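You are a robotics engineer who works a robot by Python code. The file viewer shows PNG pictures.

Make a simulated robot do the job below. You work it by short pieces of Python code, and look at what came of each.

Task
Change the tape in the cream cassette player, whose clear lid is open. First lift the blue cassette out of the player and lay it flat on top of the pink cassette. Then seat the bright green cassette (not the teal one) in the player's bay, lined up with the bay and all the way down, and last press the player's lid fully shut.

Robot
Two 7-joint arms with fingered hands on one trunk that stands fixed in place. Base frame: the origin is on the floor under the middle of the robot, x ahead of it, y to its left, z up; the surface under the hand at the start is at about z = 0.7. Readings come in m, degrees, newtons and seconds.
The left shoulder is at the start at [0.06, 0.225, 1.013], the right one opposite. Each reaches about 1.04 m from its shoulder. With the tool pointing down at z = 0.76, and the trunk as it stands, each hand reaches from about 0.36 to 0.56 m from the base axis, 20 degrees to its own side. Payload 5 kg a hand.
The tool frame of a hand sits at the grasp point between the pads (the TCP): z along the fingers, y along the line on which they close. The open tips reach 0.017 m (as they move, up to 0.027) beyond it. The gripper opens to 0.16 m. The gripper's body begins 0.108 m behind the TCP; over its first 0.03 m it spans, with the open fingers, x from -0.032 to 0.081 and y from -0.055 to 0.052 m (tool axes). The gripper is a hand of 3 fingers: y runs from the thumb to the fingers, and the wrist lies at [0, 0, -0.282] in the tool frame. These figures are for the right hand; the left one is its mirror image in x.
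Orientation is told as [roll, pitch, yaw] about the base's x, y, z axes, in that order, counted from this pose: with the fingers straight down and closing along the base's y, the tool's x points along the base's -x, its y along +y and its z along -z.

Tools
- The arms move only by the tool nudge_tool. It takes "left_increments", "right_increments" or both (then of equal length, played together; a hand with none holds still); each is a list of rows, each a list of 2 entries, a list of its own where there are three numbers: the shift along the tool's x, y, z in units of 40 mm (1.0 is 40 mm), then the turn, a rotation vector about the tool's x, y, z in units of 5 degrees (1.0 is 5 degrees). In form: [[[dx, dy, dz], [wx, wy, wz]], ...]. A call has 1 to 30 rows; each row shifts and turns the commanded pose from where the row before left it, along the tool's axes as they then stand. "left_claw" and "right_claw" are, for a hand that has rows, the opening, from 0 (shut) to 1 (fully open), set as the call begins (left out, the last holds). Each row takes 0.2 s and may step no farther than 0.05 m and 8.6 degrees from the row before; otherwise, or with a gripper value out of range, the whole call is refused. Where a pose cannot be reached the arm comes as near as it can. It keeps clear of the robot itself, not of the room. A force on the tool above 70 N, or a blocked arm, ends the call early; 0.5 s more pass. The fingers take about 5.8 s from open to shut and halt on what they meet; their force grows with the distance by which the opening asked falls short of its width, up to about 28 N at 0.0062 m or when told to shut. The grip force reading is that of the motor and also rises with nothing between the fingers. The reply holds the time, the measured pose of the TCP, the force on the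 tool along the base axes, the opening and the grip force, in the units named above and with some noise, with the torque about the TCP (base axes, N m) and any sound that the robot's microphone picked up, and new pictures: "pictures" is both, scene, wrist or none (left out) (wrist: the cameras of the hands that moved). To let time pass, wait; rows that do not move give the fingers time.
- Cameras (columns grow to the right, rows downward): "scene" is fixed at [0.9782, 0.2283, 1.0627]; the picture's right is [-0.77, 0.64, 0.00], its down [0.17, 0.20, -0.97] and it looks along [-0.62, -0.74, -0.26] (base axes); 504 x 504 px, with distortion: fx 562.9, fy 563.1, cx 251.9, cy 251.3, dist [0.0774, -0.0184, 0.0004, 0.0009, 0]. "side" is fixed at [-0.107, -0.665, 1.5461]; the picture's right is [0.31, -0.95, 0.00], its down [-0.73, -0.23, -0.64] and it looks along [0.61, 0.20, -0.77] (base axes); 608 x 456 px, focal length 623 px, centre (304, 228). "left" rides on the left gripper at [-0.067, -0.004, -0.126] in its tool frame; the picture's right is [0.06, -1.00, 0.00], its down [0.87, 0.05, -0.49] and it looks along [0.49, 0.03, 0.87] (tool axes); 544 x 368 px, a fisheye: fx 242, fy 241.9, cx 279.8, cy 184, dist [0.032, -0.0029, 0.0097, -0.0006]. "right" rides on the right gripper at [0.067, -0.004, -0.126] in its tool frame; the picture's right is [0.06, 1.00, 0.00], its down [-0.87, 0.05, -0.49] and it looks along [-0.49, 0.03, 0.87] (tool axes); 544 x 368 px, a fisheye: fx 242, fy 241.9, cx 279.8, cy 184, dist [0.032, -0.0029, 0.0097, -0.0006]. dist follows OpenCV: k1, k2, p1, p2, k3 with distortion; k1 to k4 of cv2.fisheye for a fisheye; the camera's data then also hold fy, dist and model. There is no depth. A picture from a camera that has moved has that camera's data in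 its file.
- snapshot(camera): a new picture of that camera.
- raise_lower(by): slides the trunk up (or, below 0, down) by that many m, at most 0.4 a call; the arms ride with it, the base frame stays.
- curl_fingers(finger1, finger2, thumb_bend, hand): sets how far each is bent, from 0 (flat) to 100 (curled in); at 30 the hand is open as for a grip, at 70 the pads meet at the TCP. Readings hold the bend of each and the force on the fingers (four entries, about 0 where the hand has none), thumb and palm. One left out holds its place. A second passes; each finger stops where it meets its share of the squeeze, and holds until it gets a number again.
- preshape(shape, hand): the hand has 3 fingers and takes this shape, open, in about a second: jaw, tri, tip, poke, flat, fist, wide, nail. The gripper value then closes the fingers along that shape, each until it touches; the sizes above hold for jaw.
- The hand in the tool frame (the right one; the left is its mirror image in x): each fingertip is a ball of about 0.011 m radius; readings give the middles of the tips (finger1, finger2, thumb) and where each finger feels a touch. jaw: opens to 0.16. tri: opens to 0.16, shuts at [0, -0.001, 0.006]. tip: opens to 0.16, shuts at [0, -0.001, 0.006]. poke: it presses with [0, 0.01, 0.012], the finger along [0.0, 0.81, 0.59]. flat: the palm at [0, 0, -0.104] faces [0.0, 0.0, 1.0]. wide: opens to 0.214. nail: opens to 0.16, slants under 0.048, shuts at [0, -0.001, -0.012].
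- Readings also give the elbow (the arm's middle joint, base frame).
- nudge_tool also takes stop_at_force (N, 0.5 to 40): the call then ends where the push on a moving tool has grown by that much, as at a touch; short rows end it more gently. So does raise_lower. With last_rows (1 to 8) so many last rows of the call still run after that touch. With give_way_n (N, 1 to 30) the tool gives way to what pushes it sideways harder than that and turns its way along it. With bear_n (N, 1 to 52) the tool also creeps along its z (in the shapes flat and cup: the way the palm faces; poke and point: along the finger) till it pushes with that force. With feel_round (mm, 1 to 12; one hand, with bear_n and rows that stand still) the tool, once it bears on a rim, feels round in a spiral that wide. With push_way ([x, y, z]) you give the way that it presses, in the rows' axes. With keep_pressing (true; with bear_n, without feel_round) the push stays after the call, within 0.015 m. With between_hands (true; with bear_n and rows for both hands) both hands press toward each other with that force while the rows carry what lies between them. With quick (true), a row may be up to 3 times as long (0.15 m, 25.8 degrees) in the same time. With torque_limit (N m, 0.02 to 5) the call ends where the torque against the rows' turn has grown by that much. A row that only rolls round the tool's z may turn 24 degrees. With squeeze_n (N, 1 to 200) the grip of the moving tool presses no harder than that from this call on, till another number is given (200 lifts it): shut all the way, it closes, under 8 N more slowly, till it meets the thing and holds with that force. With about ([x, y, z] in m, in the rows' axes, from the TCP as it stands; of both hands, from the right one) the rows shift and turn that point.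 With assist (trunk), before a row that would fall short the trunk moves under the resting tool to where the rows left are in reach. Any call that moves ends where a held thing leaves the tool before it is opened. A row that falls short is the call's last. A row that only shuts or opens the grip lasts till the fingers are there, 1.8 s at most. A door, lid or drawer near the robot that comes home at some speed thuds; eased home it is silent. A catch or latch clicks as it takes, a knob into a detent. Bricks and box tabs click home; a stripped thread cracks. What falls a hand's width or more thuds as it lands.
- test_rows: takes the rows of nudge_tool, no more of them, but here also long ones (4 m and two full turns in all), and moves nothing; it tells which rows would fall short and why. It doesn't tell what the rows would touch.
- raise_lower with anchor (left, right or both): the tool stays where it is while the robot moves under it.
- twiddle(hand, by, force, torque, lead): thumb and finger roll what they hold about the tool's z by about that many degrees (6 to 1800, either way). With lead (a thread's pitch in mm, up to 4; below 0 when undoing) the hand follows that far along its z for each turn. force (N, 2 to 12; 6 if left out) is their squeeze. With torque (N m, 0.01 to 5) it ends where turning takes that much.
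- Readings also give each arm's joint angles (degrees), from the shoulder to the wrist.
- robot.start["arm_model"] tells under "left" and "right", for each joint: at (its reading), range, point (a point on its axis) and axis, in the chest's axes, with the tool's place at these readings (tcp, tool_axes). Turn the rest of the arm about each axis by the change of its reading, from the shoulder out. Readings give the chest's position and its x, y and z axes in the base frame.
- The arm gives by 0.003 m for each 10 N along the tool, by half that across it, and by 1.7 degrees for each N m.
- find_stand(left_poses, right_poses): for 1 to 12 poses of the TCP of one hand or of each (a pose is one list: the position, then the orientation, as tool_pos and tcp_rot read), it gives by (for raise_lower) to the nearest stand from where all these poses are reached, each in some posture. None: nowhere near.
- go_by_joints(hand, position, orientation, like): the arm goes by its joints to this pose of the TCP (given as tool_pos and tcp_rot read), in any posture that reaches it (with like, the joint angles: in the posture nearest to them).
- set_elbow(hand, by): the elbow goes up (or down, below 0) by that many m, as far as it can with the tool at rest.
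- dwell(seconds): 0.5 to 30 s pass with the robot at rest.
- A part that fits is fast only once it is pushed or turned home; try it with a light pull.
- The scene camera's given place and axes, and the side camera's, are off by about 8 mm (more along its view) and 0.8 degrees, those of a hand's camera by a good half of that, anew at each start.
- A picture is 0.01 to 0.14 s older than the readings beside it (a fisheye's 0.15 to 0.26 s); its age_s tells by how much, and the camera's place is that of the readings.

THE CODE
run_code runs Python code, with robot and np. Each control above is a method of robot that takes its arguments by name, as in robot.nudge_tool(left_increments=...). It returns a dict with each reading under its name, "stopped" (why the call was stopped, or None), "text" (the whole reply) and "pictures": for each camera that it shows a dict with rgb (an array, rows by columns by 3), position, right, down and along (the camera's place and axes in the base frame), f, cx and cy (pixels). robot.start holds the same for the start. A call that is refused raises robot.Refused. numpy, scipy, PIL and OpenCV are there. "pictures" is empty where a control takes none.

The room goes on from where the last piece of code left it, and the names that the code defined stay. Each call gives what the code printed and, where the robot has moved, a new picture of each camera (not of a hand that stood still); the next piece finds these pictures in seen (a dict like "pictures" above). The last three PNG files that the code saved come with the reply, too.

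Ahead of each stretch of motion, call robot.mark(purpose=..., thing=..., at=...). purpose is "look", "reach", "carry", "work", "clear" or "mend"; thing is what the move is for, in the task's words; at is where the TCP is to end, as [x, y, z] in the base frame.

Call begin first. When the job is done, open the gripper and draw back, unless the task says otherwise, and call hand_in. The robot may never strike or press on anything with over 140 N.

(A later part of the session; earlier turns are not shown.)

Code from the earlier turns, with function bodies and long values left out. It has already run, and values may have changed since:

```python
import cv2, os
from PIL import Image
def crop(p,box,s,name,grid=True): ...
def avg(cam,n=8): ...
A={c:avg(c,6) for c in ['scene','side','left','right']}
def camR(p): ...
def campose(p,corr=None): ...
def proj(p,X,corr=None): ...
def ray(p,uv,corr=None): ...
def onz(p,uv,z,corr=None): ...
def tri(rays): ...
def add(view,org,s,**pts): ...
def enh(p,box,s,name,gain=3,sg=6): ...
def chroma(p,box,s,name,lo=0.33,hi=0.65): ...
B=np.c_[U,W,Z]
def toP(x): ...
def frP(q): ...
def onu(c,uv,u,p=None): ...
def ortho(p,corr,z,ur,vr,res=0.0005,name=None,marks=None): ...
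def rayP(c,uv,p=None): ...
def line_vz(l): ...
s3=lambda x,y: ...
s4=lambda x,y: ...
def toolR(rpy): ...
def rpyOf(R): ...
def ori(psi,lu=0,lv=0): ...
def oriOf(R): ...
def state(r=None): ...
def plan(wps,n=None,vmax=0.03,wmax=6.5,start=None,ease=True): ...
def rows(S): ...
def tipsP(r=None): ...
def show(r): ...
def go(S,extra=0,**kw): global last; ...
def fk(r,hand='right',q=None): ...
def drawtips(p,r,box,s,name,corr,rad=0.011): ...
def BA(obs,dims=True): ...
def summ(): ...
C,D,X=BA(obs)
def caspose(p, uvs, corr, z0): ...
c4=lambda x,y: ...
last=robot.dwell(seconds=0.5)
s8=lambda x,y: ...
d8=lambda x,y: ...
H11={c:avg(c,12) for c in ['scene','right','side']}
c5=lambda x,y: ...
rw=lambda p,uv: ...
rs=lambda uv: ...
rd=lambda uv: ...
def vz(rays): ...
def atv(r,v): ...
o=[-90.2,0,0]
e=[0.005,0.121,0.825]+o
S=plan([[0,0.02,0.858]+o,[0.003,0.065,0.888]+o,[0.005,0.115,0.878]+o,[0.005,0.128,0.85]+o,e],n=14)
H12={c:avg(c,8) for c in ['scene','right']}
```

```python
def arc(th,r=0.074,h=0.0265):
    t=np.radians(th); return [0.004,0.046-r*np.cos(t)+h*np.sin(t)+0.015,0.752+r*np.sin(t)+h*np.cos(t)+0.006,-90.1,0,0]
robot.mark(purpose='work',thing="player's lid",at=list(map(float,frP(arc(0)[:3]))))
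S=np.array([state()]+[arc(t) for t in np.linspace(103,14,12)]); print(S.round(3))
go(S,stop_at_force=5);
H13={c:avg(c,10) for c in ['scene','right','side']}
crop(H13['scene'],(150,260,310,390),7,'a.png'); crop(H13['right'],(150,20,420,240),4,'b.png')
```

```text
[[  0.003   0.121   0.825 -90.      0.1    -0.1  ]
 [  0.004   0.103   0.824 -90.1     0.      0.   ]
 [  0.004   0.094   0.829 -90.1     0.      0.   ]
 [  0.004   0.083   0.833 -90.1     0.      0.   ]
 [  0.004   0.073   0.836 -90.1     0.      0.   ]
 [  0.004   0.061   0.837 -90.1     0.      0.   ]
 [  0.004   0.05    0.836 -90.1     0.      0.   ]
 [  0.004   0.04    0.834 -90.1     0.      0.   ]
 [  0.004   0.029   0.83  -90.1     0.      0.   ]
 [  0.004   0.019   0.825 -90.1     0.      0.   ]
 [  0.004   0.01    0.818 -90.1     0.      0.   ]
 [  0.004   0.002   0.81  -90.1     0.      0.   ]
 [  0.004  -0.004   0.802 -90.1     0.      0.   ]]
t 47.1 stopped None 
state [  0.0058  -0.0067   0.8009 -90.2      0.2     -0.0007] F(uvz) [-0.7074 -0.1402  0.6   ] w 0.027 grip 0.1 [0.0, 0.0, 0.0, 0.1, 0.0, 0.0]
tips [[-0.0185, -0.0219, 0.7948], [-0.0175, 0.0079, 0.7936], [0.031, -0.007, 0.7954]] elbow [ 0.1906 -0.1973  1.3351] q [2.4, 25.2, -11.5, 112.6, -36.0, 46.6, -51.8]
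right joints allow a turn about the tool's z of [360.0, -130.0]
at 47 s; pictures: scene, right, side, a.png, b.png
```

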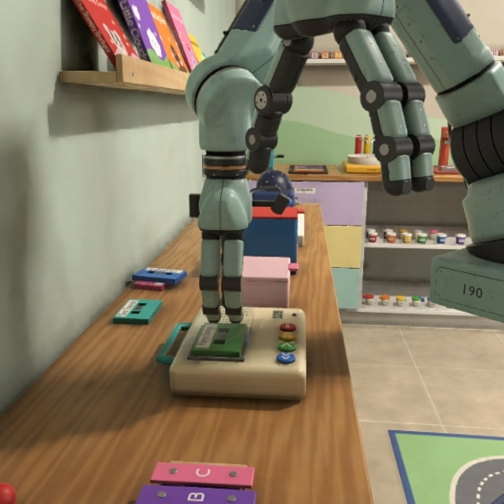

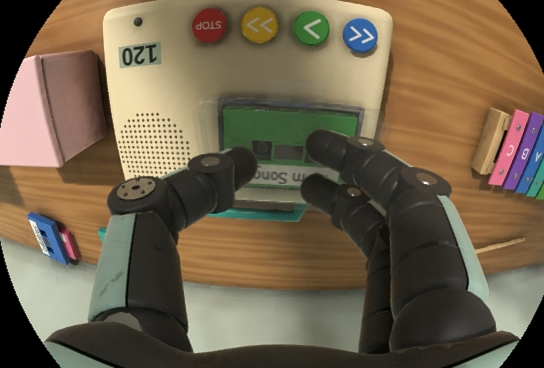

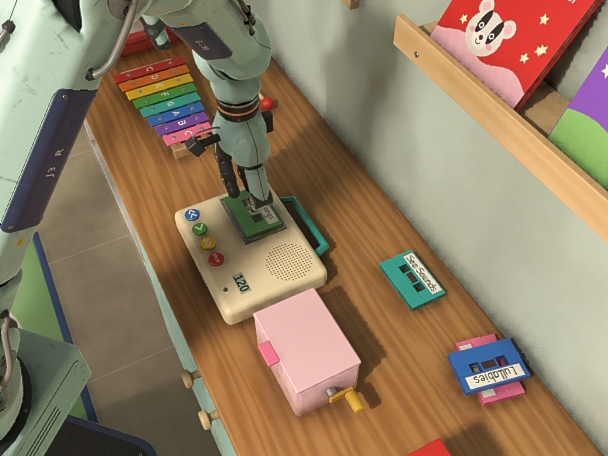

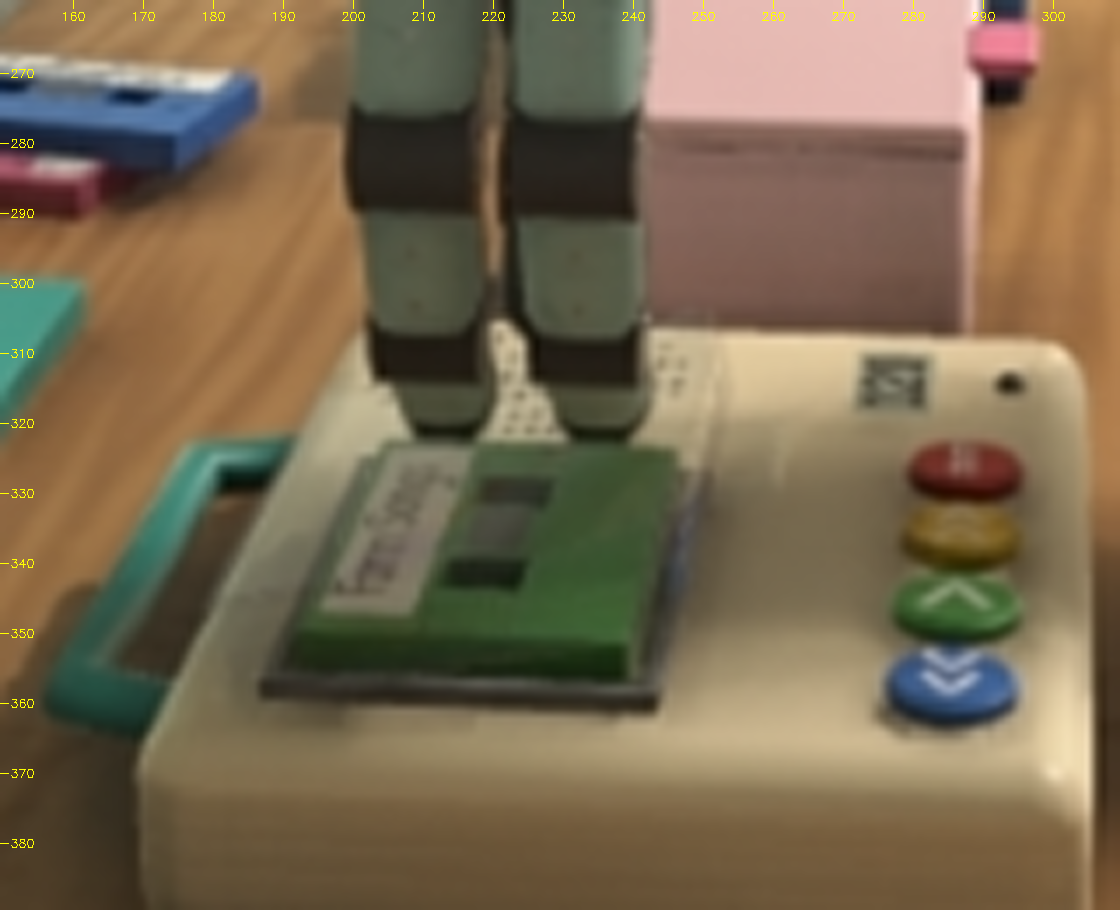

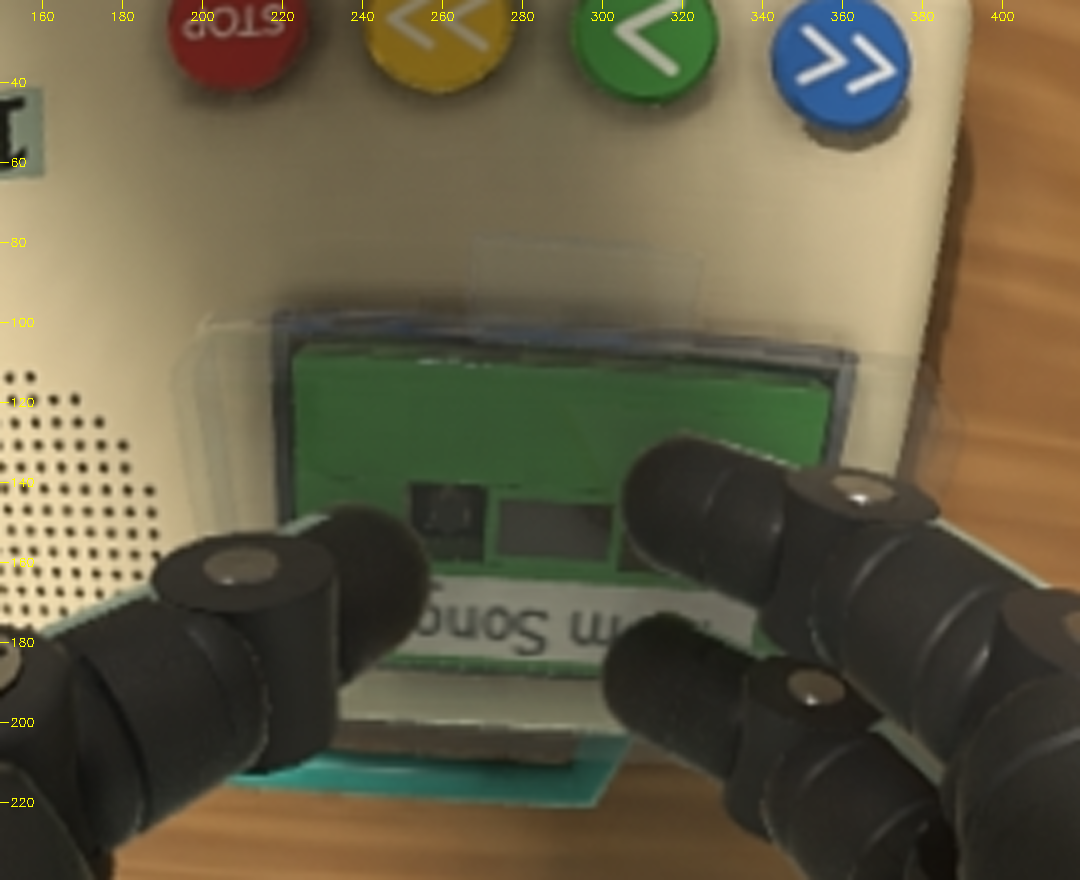

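```python
S=plan([[0.005,-0.013,0.789,-90.1,0,-2]],n=3,ease=False)
S=np.vstack([S]+[S[-1]+[0,-0.0001*k,-0.0015*k,0,0,0] for k in range(1,11)])
go(S,stop_at_force=12); print(last['text'])
H14={c:avg(c,10) for c in ['scene','right','side']}; R14=last
enh(H14['scene'],(160,290,290,380),8,'a.png',gain=2); crop(H14['right'],(150,20,420,240),4,'b.png')
```

```text
t 50.0 stopped stopped in row 12 (right hand): the force on the tool changed by as much as was asked; the commanded pose now lies on the row's line, as far along as the tool got 
state [  0.0039  -0.0125   0.7842 -90.0985   0.097   -1.7002] F(uvz) [-0.2108  0.7782  3.9   ] w 0.0253 grip 0.1 [3.5, 0.1, 0.0, 0.1, 0.3, 0.0]
tips [[-0.0203, -0.0275, 0.7776], [-0.0193, 0.0023, 0.7773], [0.0291, -0.0126, 0.7787]] elbow [ 0.1786 -0.1919  1.3322] q [0.8, 26.3, -13.0, 115.2, -37.4, 41.5, -46.7]
right_touch [[0.0205, 0.0221, 0.0186], None, [0.0075, -0.0282, 0.0195]]
right joints allow a turn about the tool's z of [360.0, -140.0]
heard thud
stopped in row 12 (right hand) the force on the tool changed by as much as was asked; the commanded pose now lies on the row's line, as far along as the tool got
time_s: 50.0
left_tool_pos: [0.6019, -0.1222, 1.0203]
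left_tcp_rot: [0.2, 0.3, 0.0]
left_contact_force: [0.5, -0.3, 0.3]
left_torque: [-0.01, -0.02, 0.01]
left_gripper_width: 0.1602
left_grasp_force: 0.0
left_shape: jaw
left_bend: [30.0, 30.0, 30.0]
left_finger forces: [0.1, 0.0, 0.0, 0.0, 0.1, 0.0]
left_fingertips: [[-0.0148, 0.0905, 0.0062], [0.0149, 0.0911, 0.0067], [0.0005, -0.0928, 0.0051]]
left_joint angles: [-45.8, 49.9, -16.8, 59.4, -34.2, 99.7, 93.6]
left_elbow: [0.3004, 0.086, 1.3052]
right_tool_pos: [0.5262, -0.3585, 0.7842]
right_tcp_rot: [0.1, -1.7, -45.0]
right_contact_force: [0.7, -0.4, 3.9]
right_torque: [0.08, 0.01, 0.03]
right_gripper_width: 0.0253
right_grasp_force: 0.1
right_shape: jaw
right_bend: [63.0, 63.0, 64.0]
right_finger forces: [3.5, 0.1, 0.0, 0.1, 0.3, 0.0]
right_fingertips: [[0.0153, 0.0242, 0.0062], [-0.0145, 0.0233, 0.0074], [0.0003, -0.0252, 0.0054]]
right_touch: [[0.0205, 0.0221, 0.0186], -, [0.0075, -0.0282, 0.0195]]
right_joint angles: [0.8, 26.3, -13.0, 115.2, -37.4, 41.5, -46.7]
right_elbow: [0.2758, -0.3555, 1.3322]
right joints allow a turn about the tool's z of: [360.0, -140.0]
trunk travel left (down, up): [-0.401, 0.189]
chest position: [0.0063, -0.0102, 1.0153]
chest axes: [[1.0, 0.0001, -0.0067], [0.0, 1.0, 0.0099], [0.0067, -0.0099, 0.9999]]
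heard: thud
stopped in row 12 (right hand): the force on the tool changed by as much as was asked; the commanded pose now lies on the row's line, as far along as the tool got
at 50 s; pictures: scene, right, side, a.png, b.png
```

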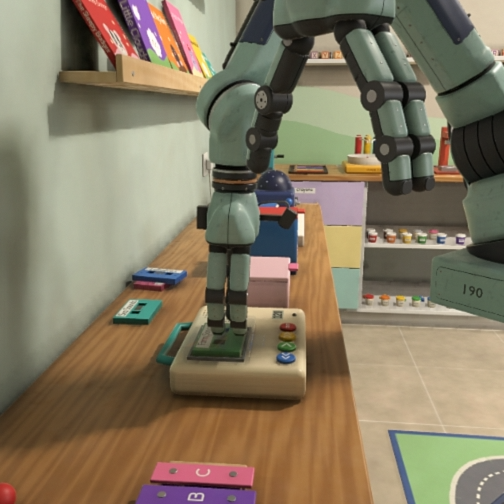

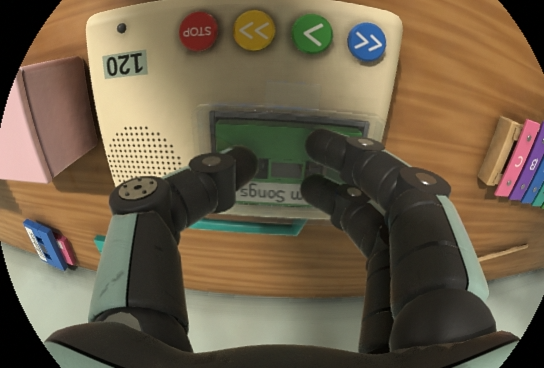

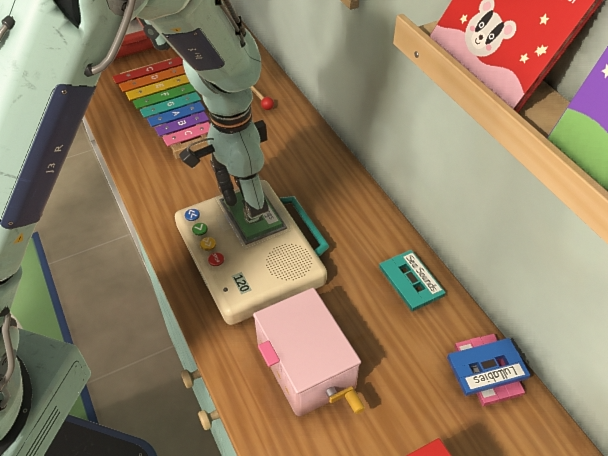

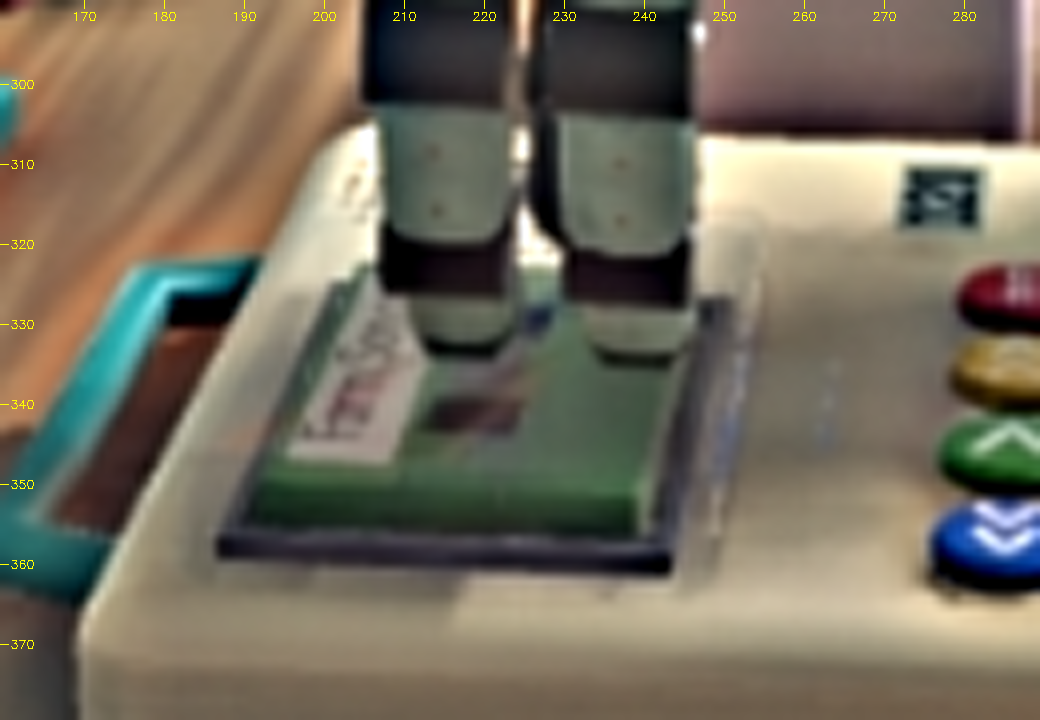

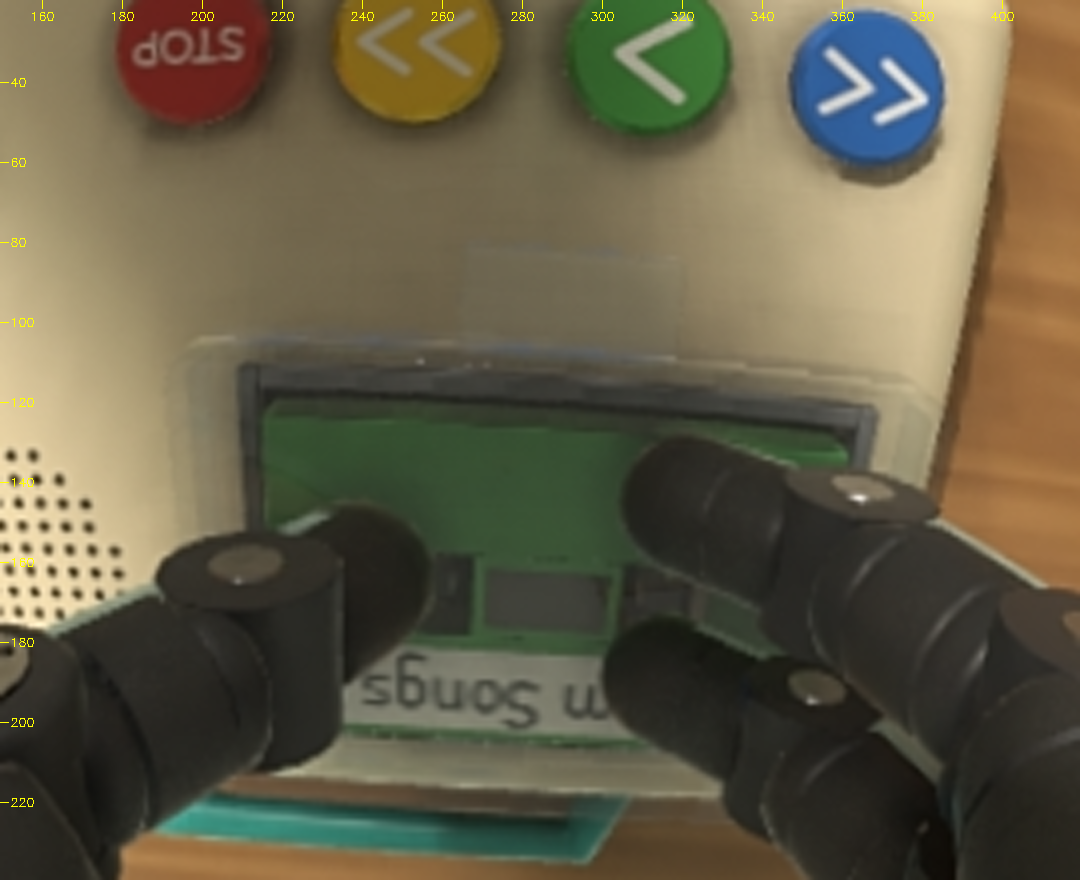

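```python
Sc=avg('scene',30)
def ratio(p,q,box,s,name,g=500):
    r=(p['f32'][...,2]+5)/(p['f32'][...,0]+5)-(q['f32'][...,2]+5)/(q['f32'][...,0]+5)
    l=np.log((p['f32'].sum(2)+10)/(q['f32'].sum(2)+10)); l=l-cv2.GaussianBlur(l,(0,0),5)
    e=np.clip(128+l*g*2,0,255).astype(np.uint8); x0,y0,x1,y1=box
    im=cv2.resize(np.dstack([e]*3)[y0:y1,x0:x1],None,fx=s,fy=s,interpolation=cv2.INTER_CUBIC).copy()
    for u in (-0.061,0.062):
        for v in (-0.043,0.045):
            for z in (0.7462,0.7655):
                a_=proj(p,frP([u,v,z]),C['scene'])[0]; cv2.circle(im,(int((a_[0]-x0+.5)*s),int((a_[1]-y0+.5)*s)),3,(255,0,0),-1)
    Image.fromarray(im).save(name)
ratio(Sc,H12['scene'],(165,300,280,380),9,'a.png')
crop(Sc,(165,300,280,380),9,'b.png')
```

```text
at 50 s; pictures: a.png, b.png
```

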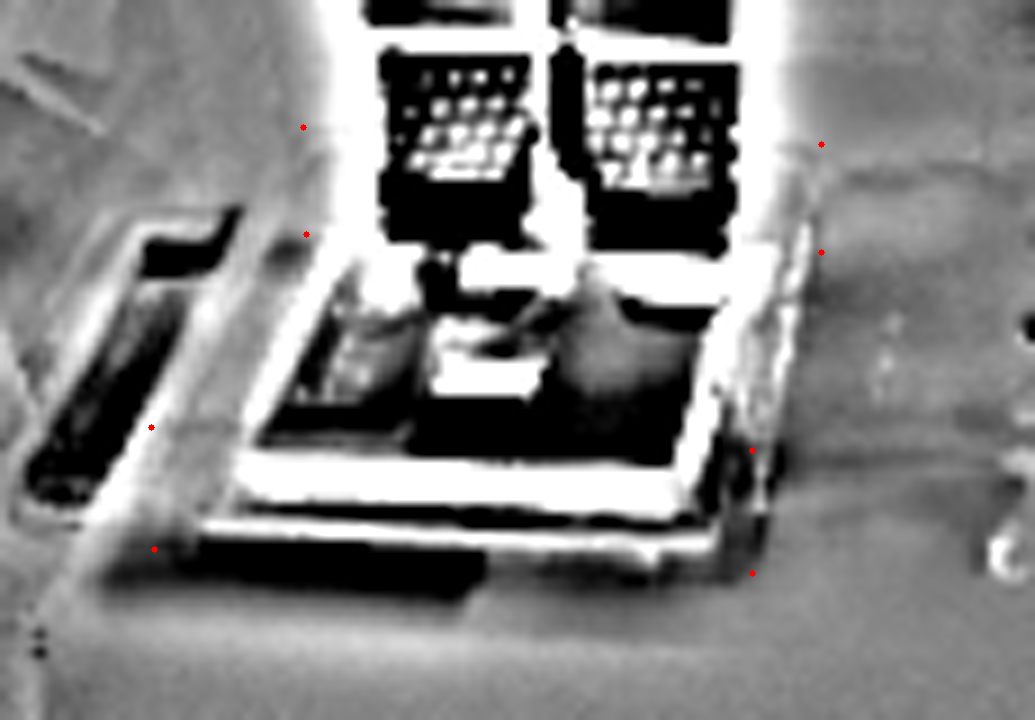

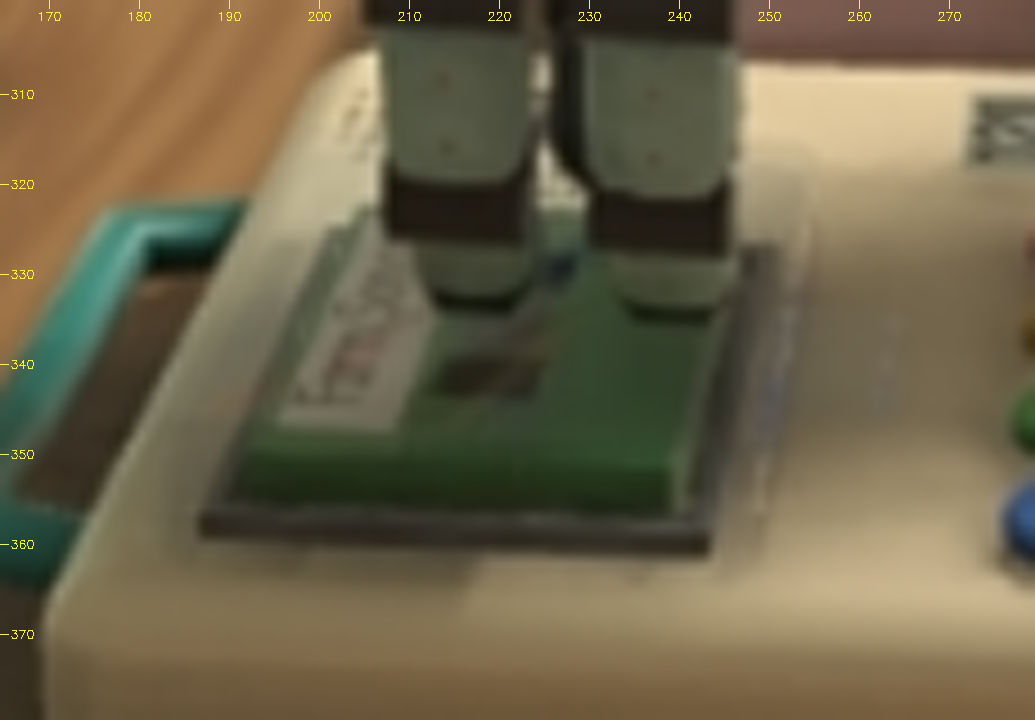

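```python
e=[0.10,-0.02,0.93,-90,0,0]
robot.mark(purpose='clear',thing="player's lid",at=list(map(float,frP(e[:3]))))
s=state()
go(plan([s+[0.001,0,0.03,0,0,0],e],n=12),right_claw=1.0);
H15={c:avg(c,20) for c in ['scene','right','side']}
ratio(H15['scene'],H12['scene'],(165,300,280,380),9,'a.png')
crop(H15['scene'],(165,300,280,380),9,'b.png'); crop(H15['side'],(160,160,340,330),6,'c.png')
```

```text
t 52.7 stopped None 
state [  0.1001  -0.0193   0.9311 -90.101   -0.3007  -0.3995] F(uvz) [ 0.2113 -0.4953 -0.8   ] w 0.1599 grip 0.0 [0.0, 0.0, 0.1, 0.1, 0.0, 0.0]
tips [[0.0085, -0.0339, 0.9232], [0.0093, -0.004, 0.9249], [0.192, -0.0196, 0.9262]] elbow [ 0.2941 -0.2836  1.385 ] q [2.4, 4.8, -13.1, 115.3, -41.1, 65.6, -66.0]
right joints allow a turn about the tool's z of [240.0, -100.0]
at 53 s; pictures: scene, right, side, a.png, b.png, c.png
```

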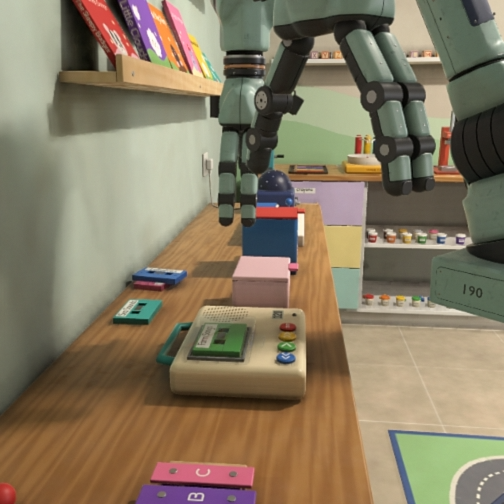

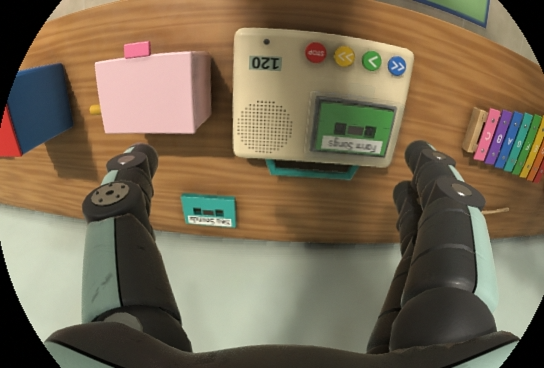

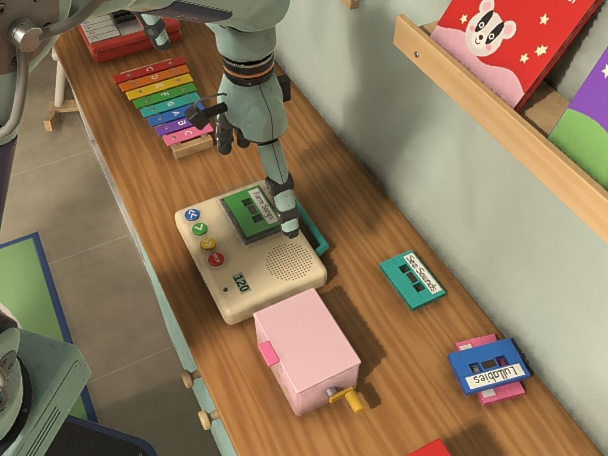

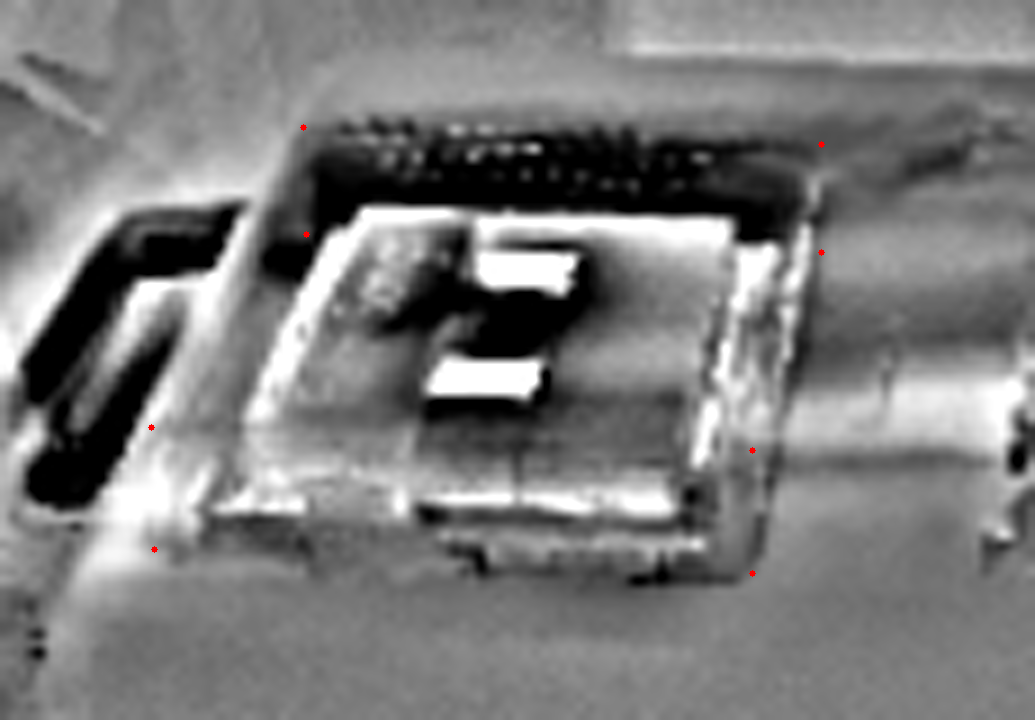

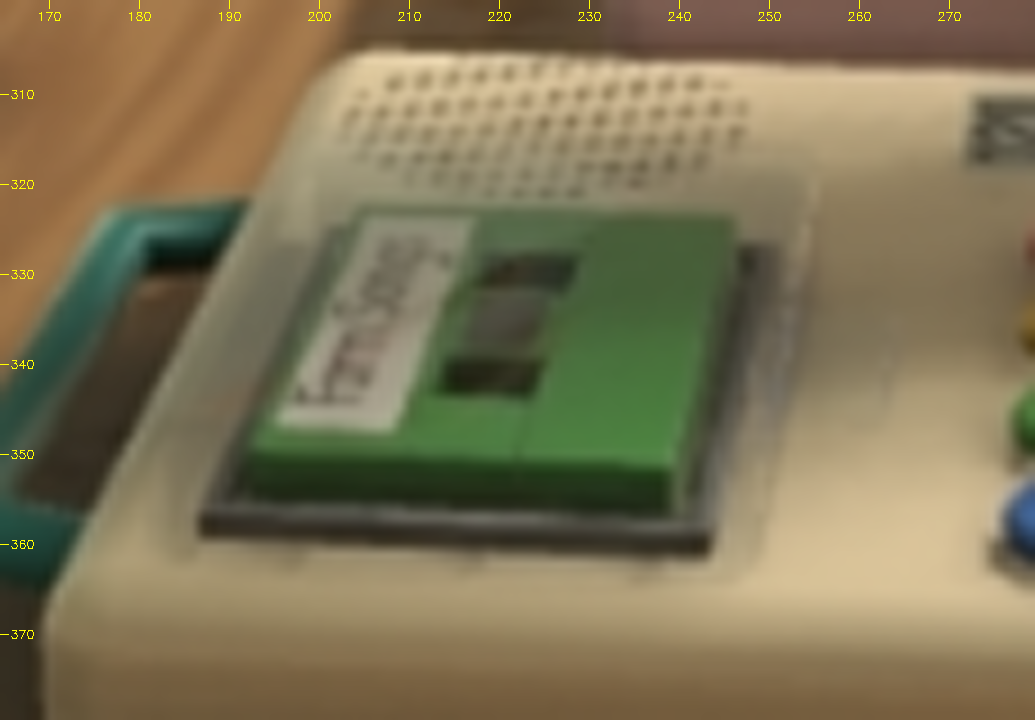

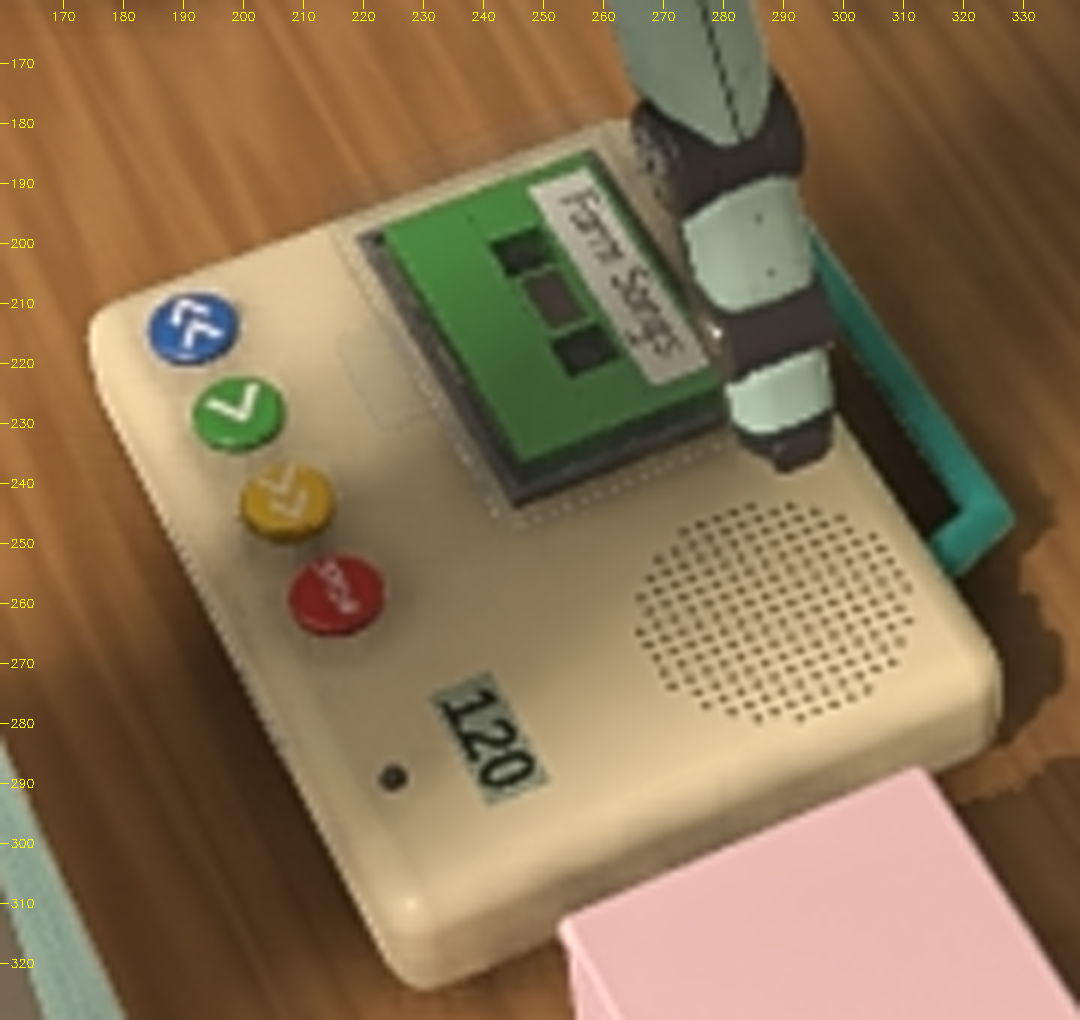

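Request:
hand_in()

```text
Handed in.
```

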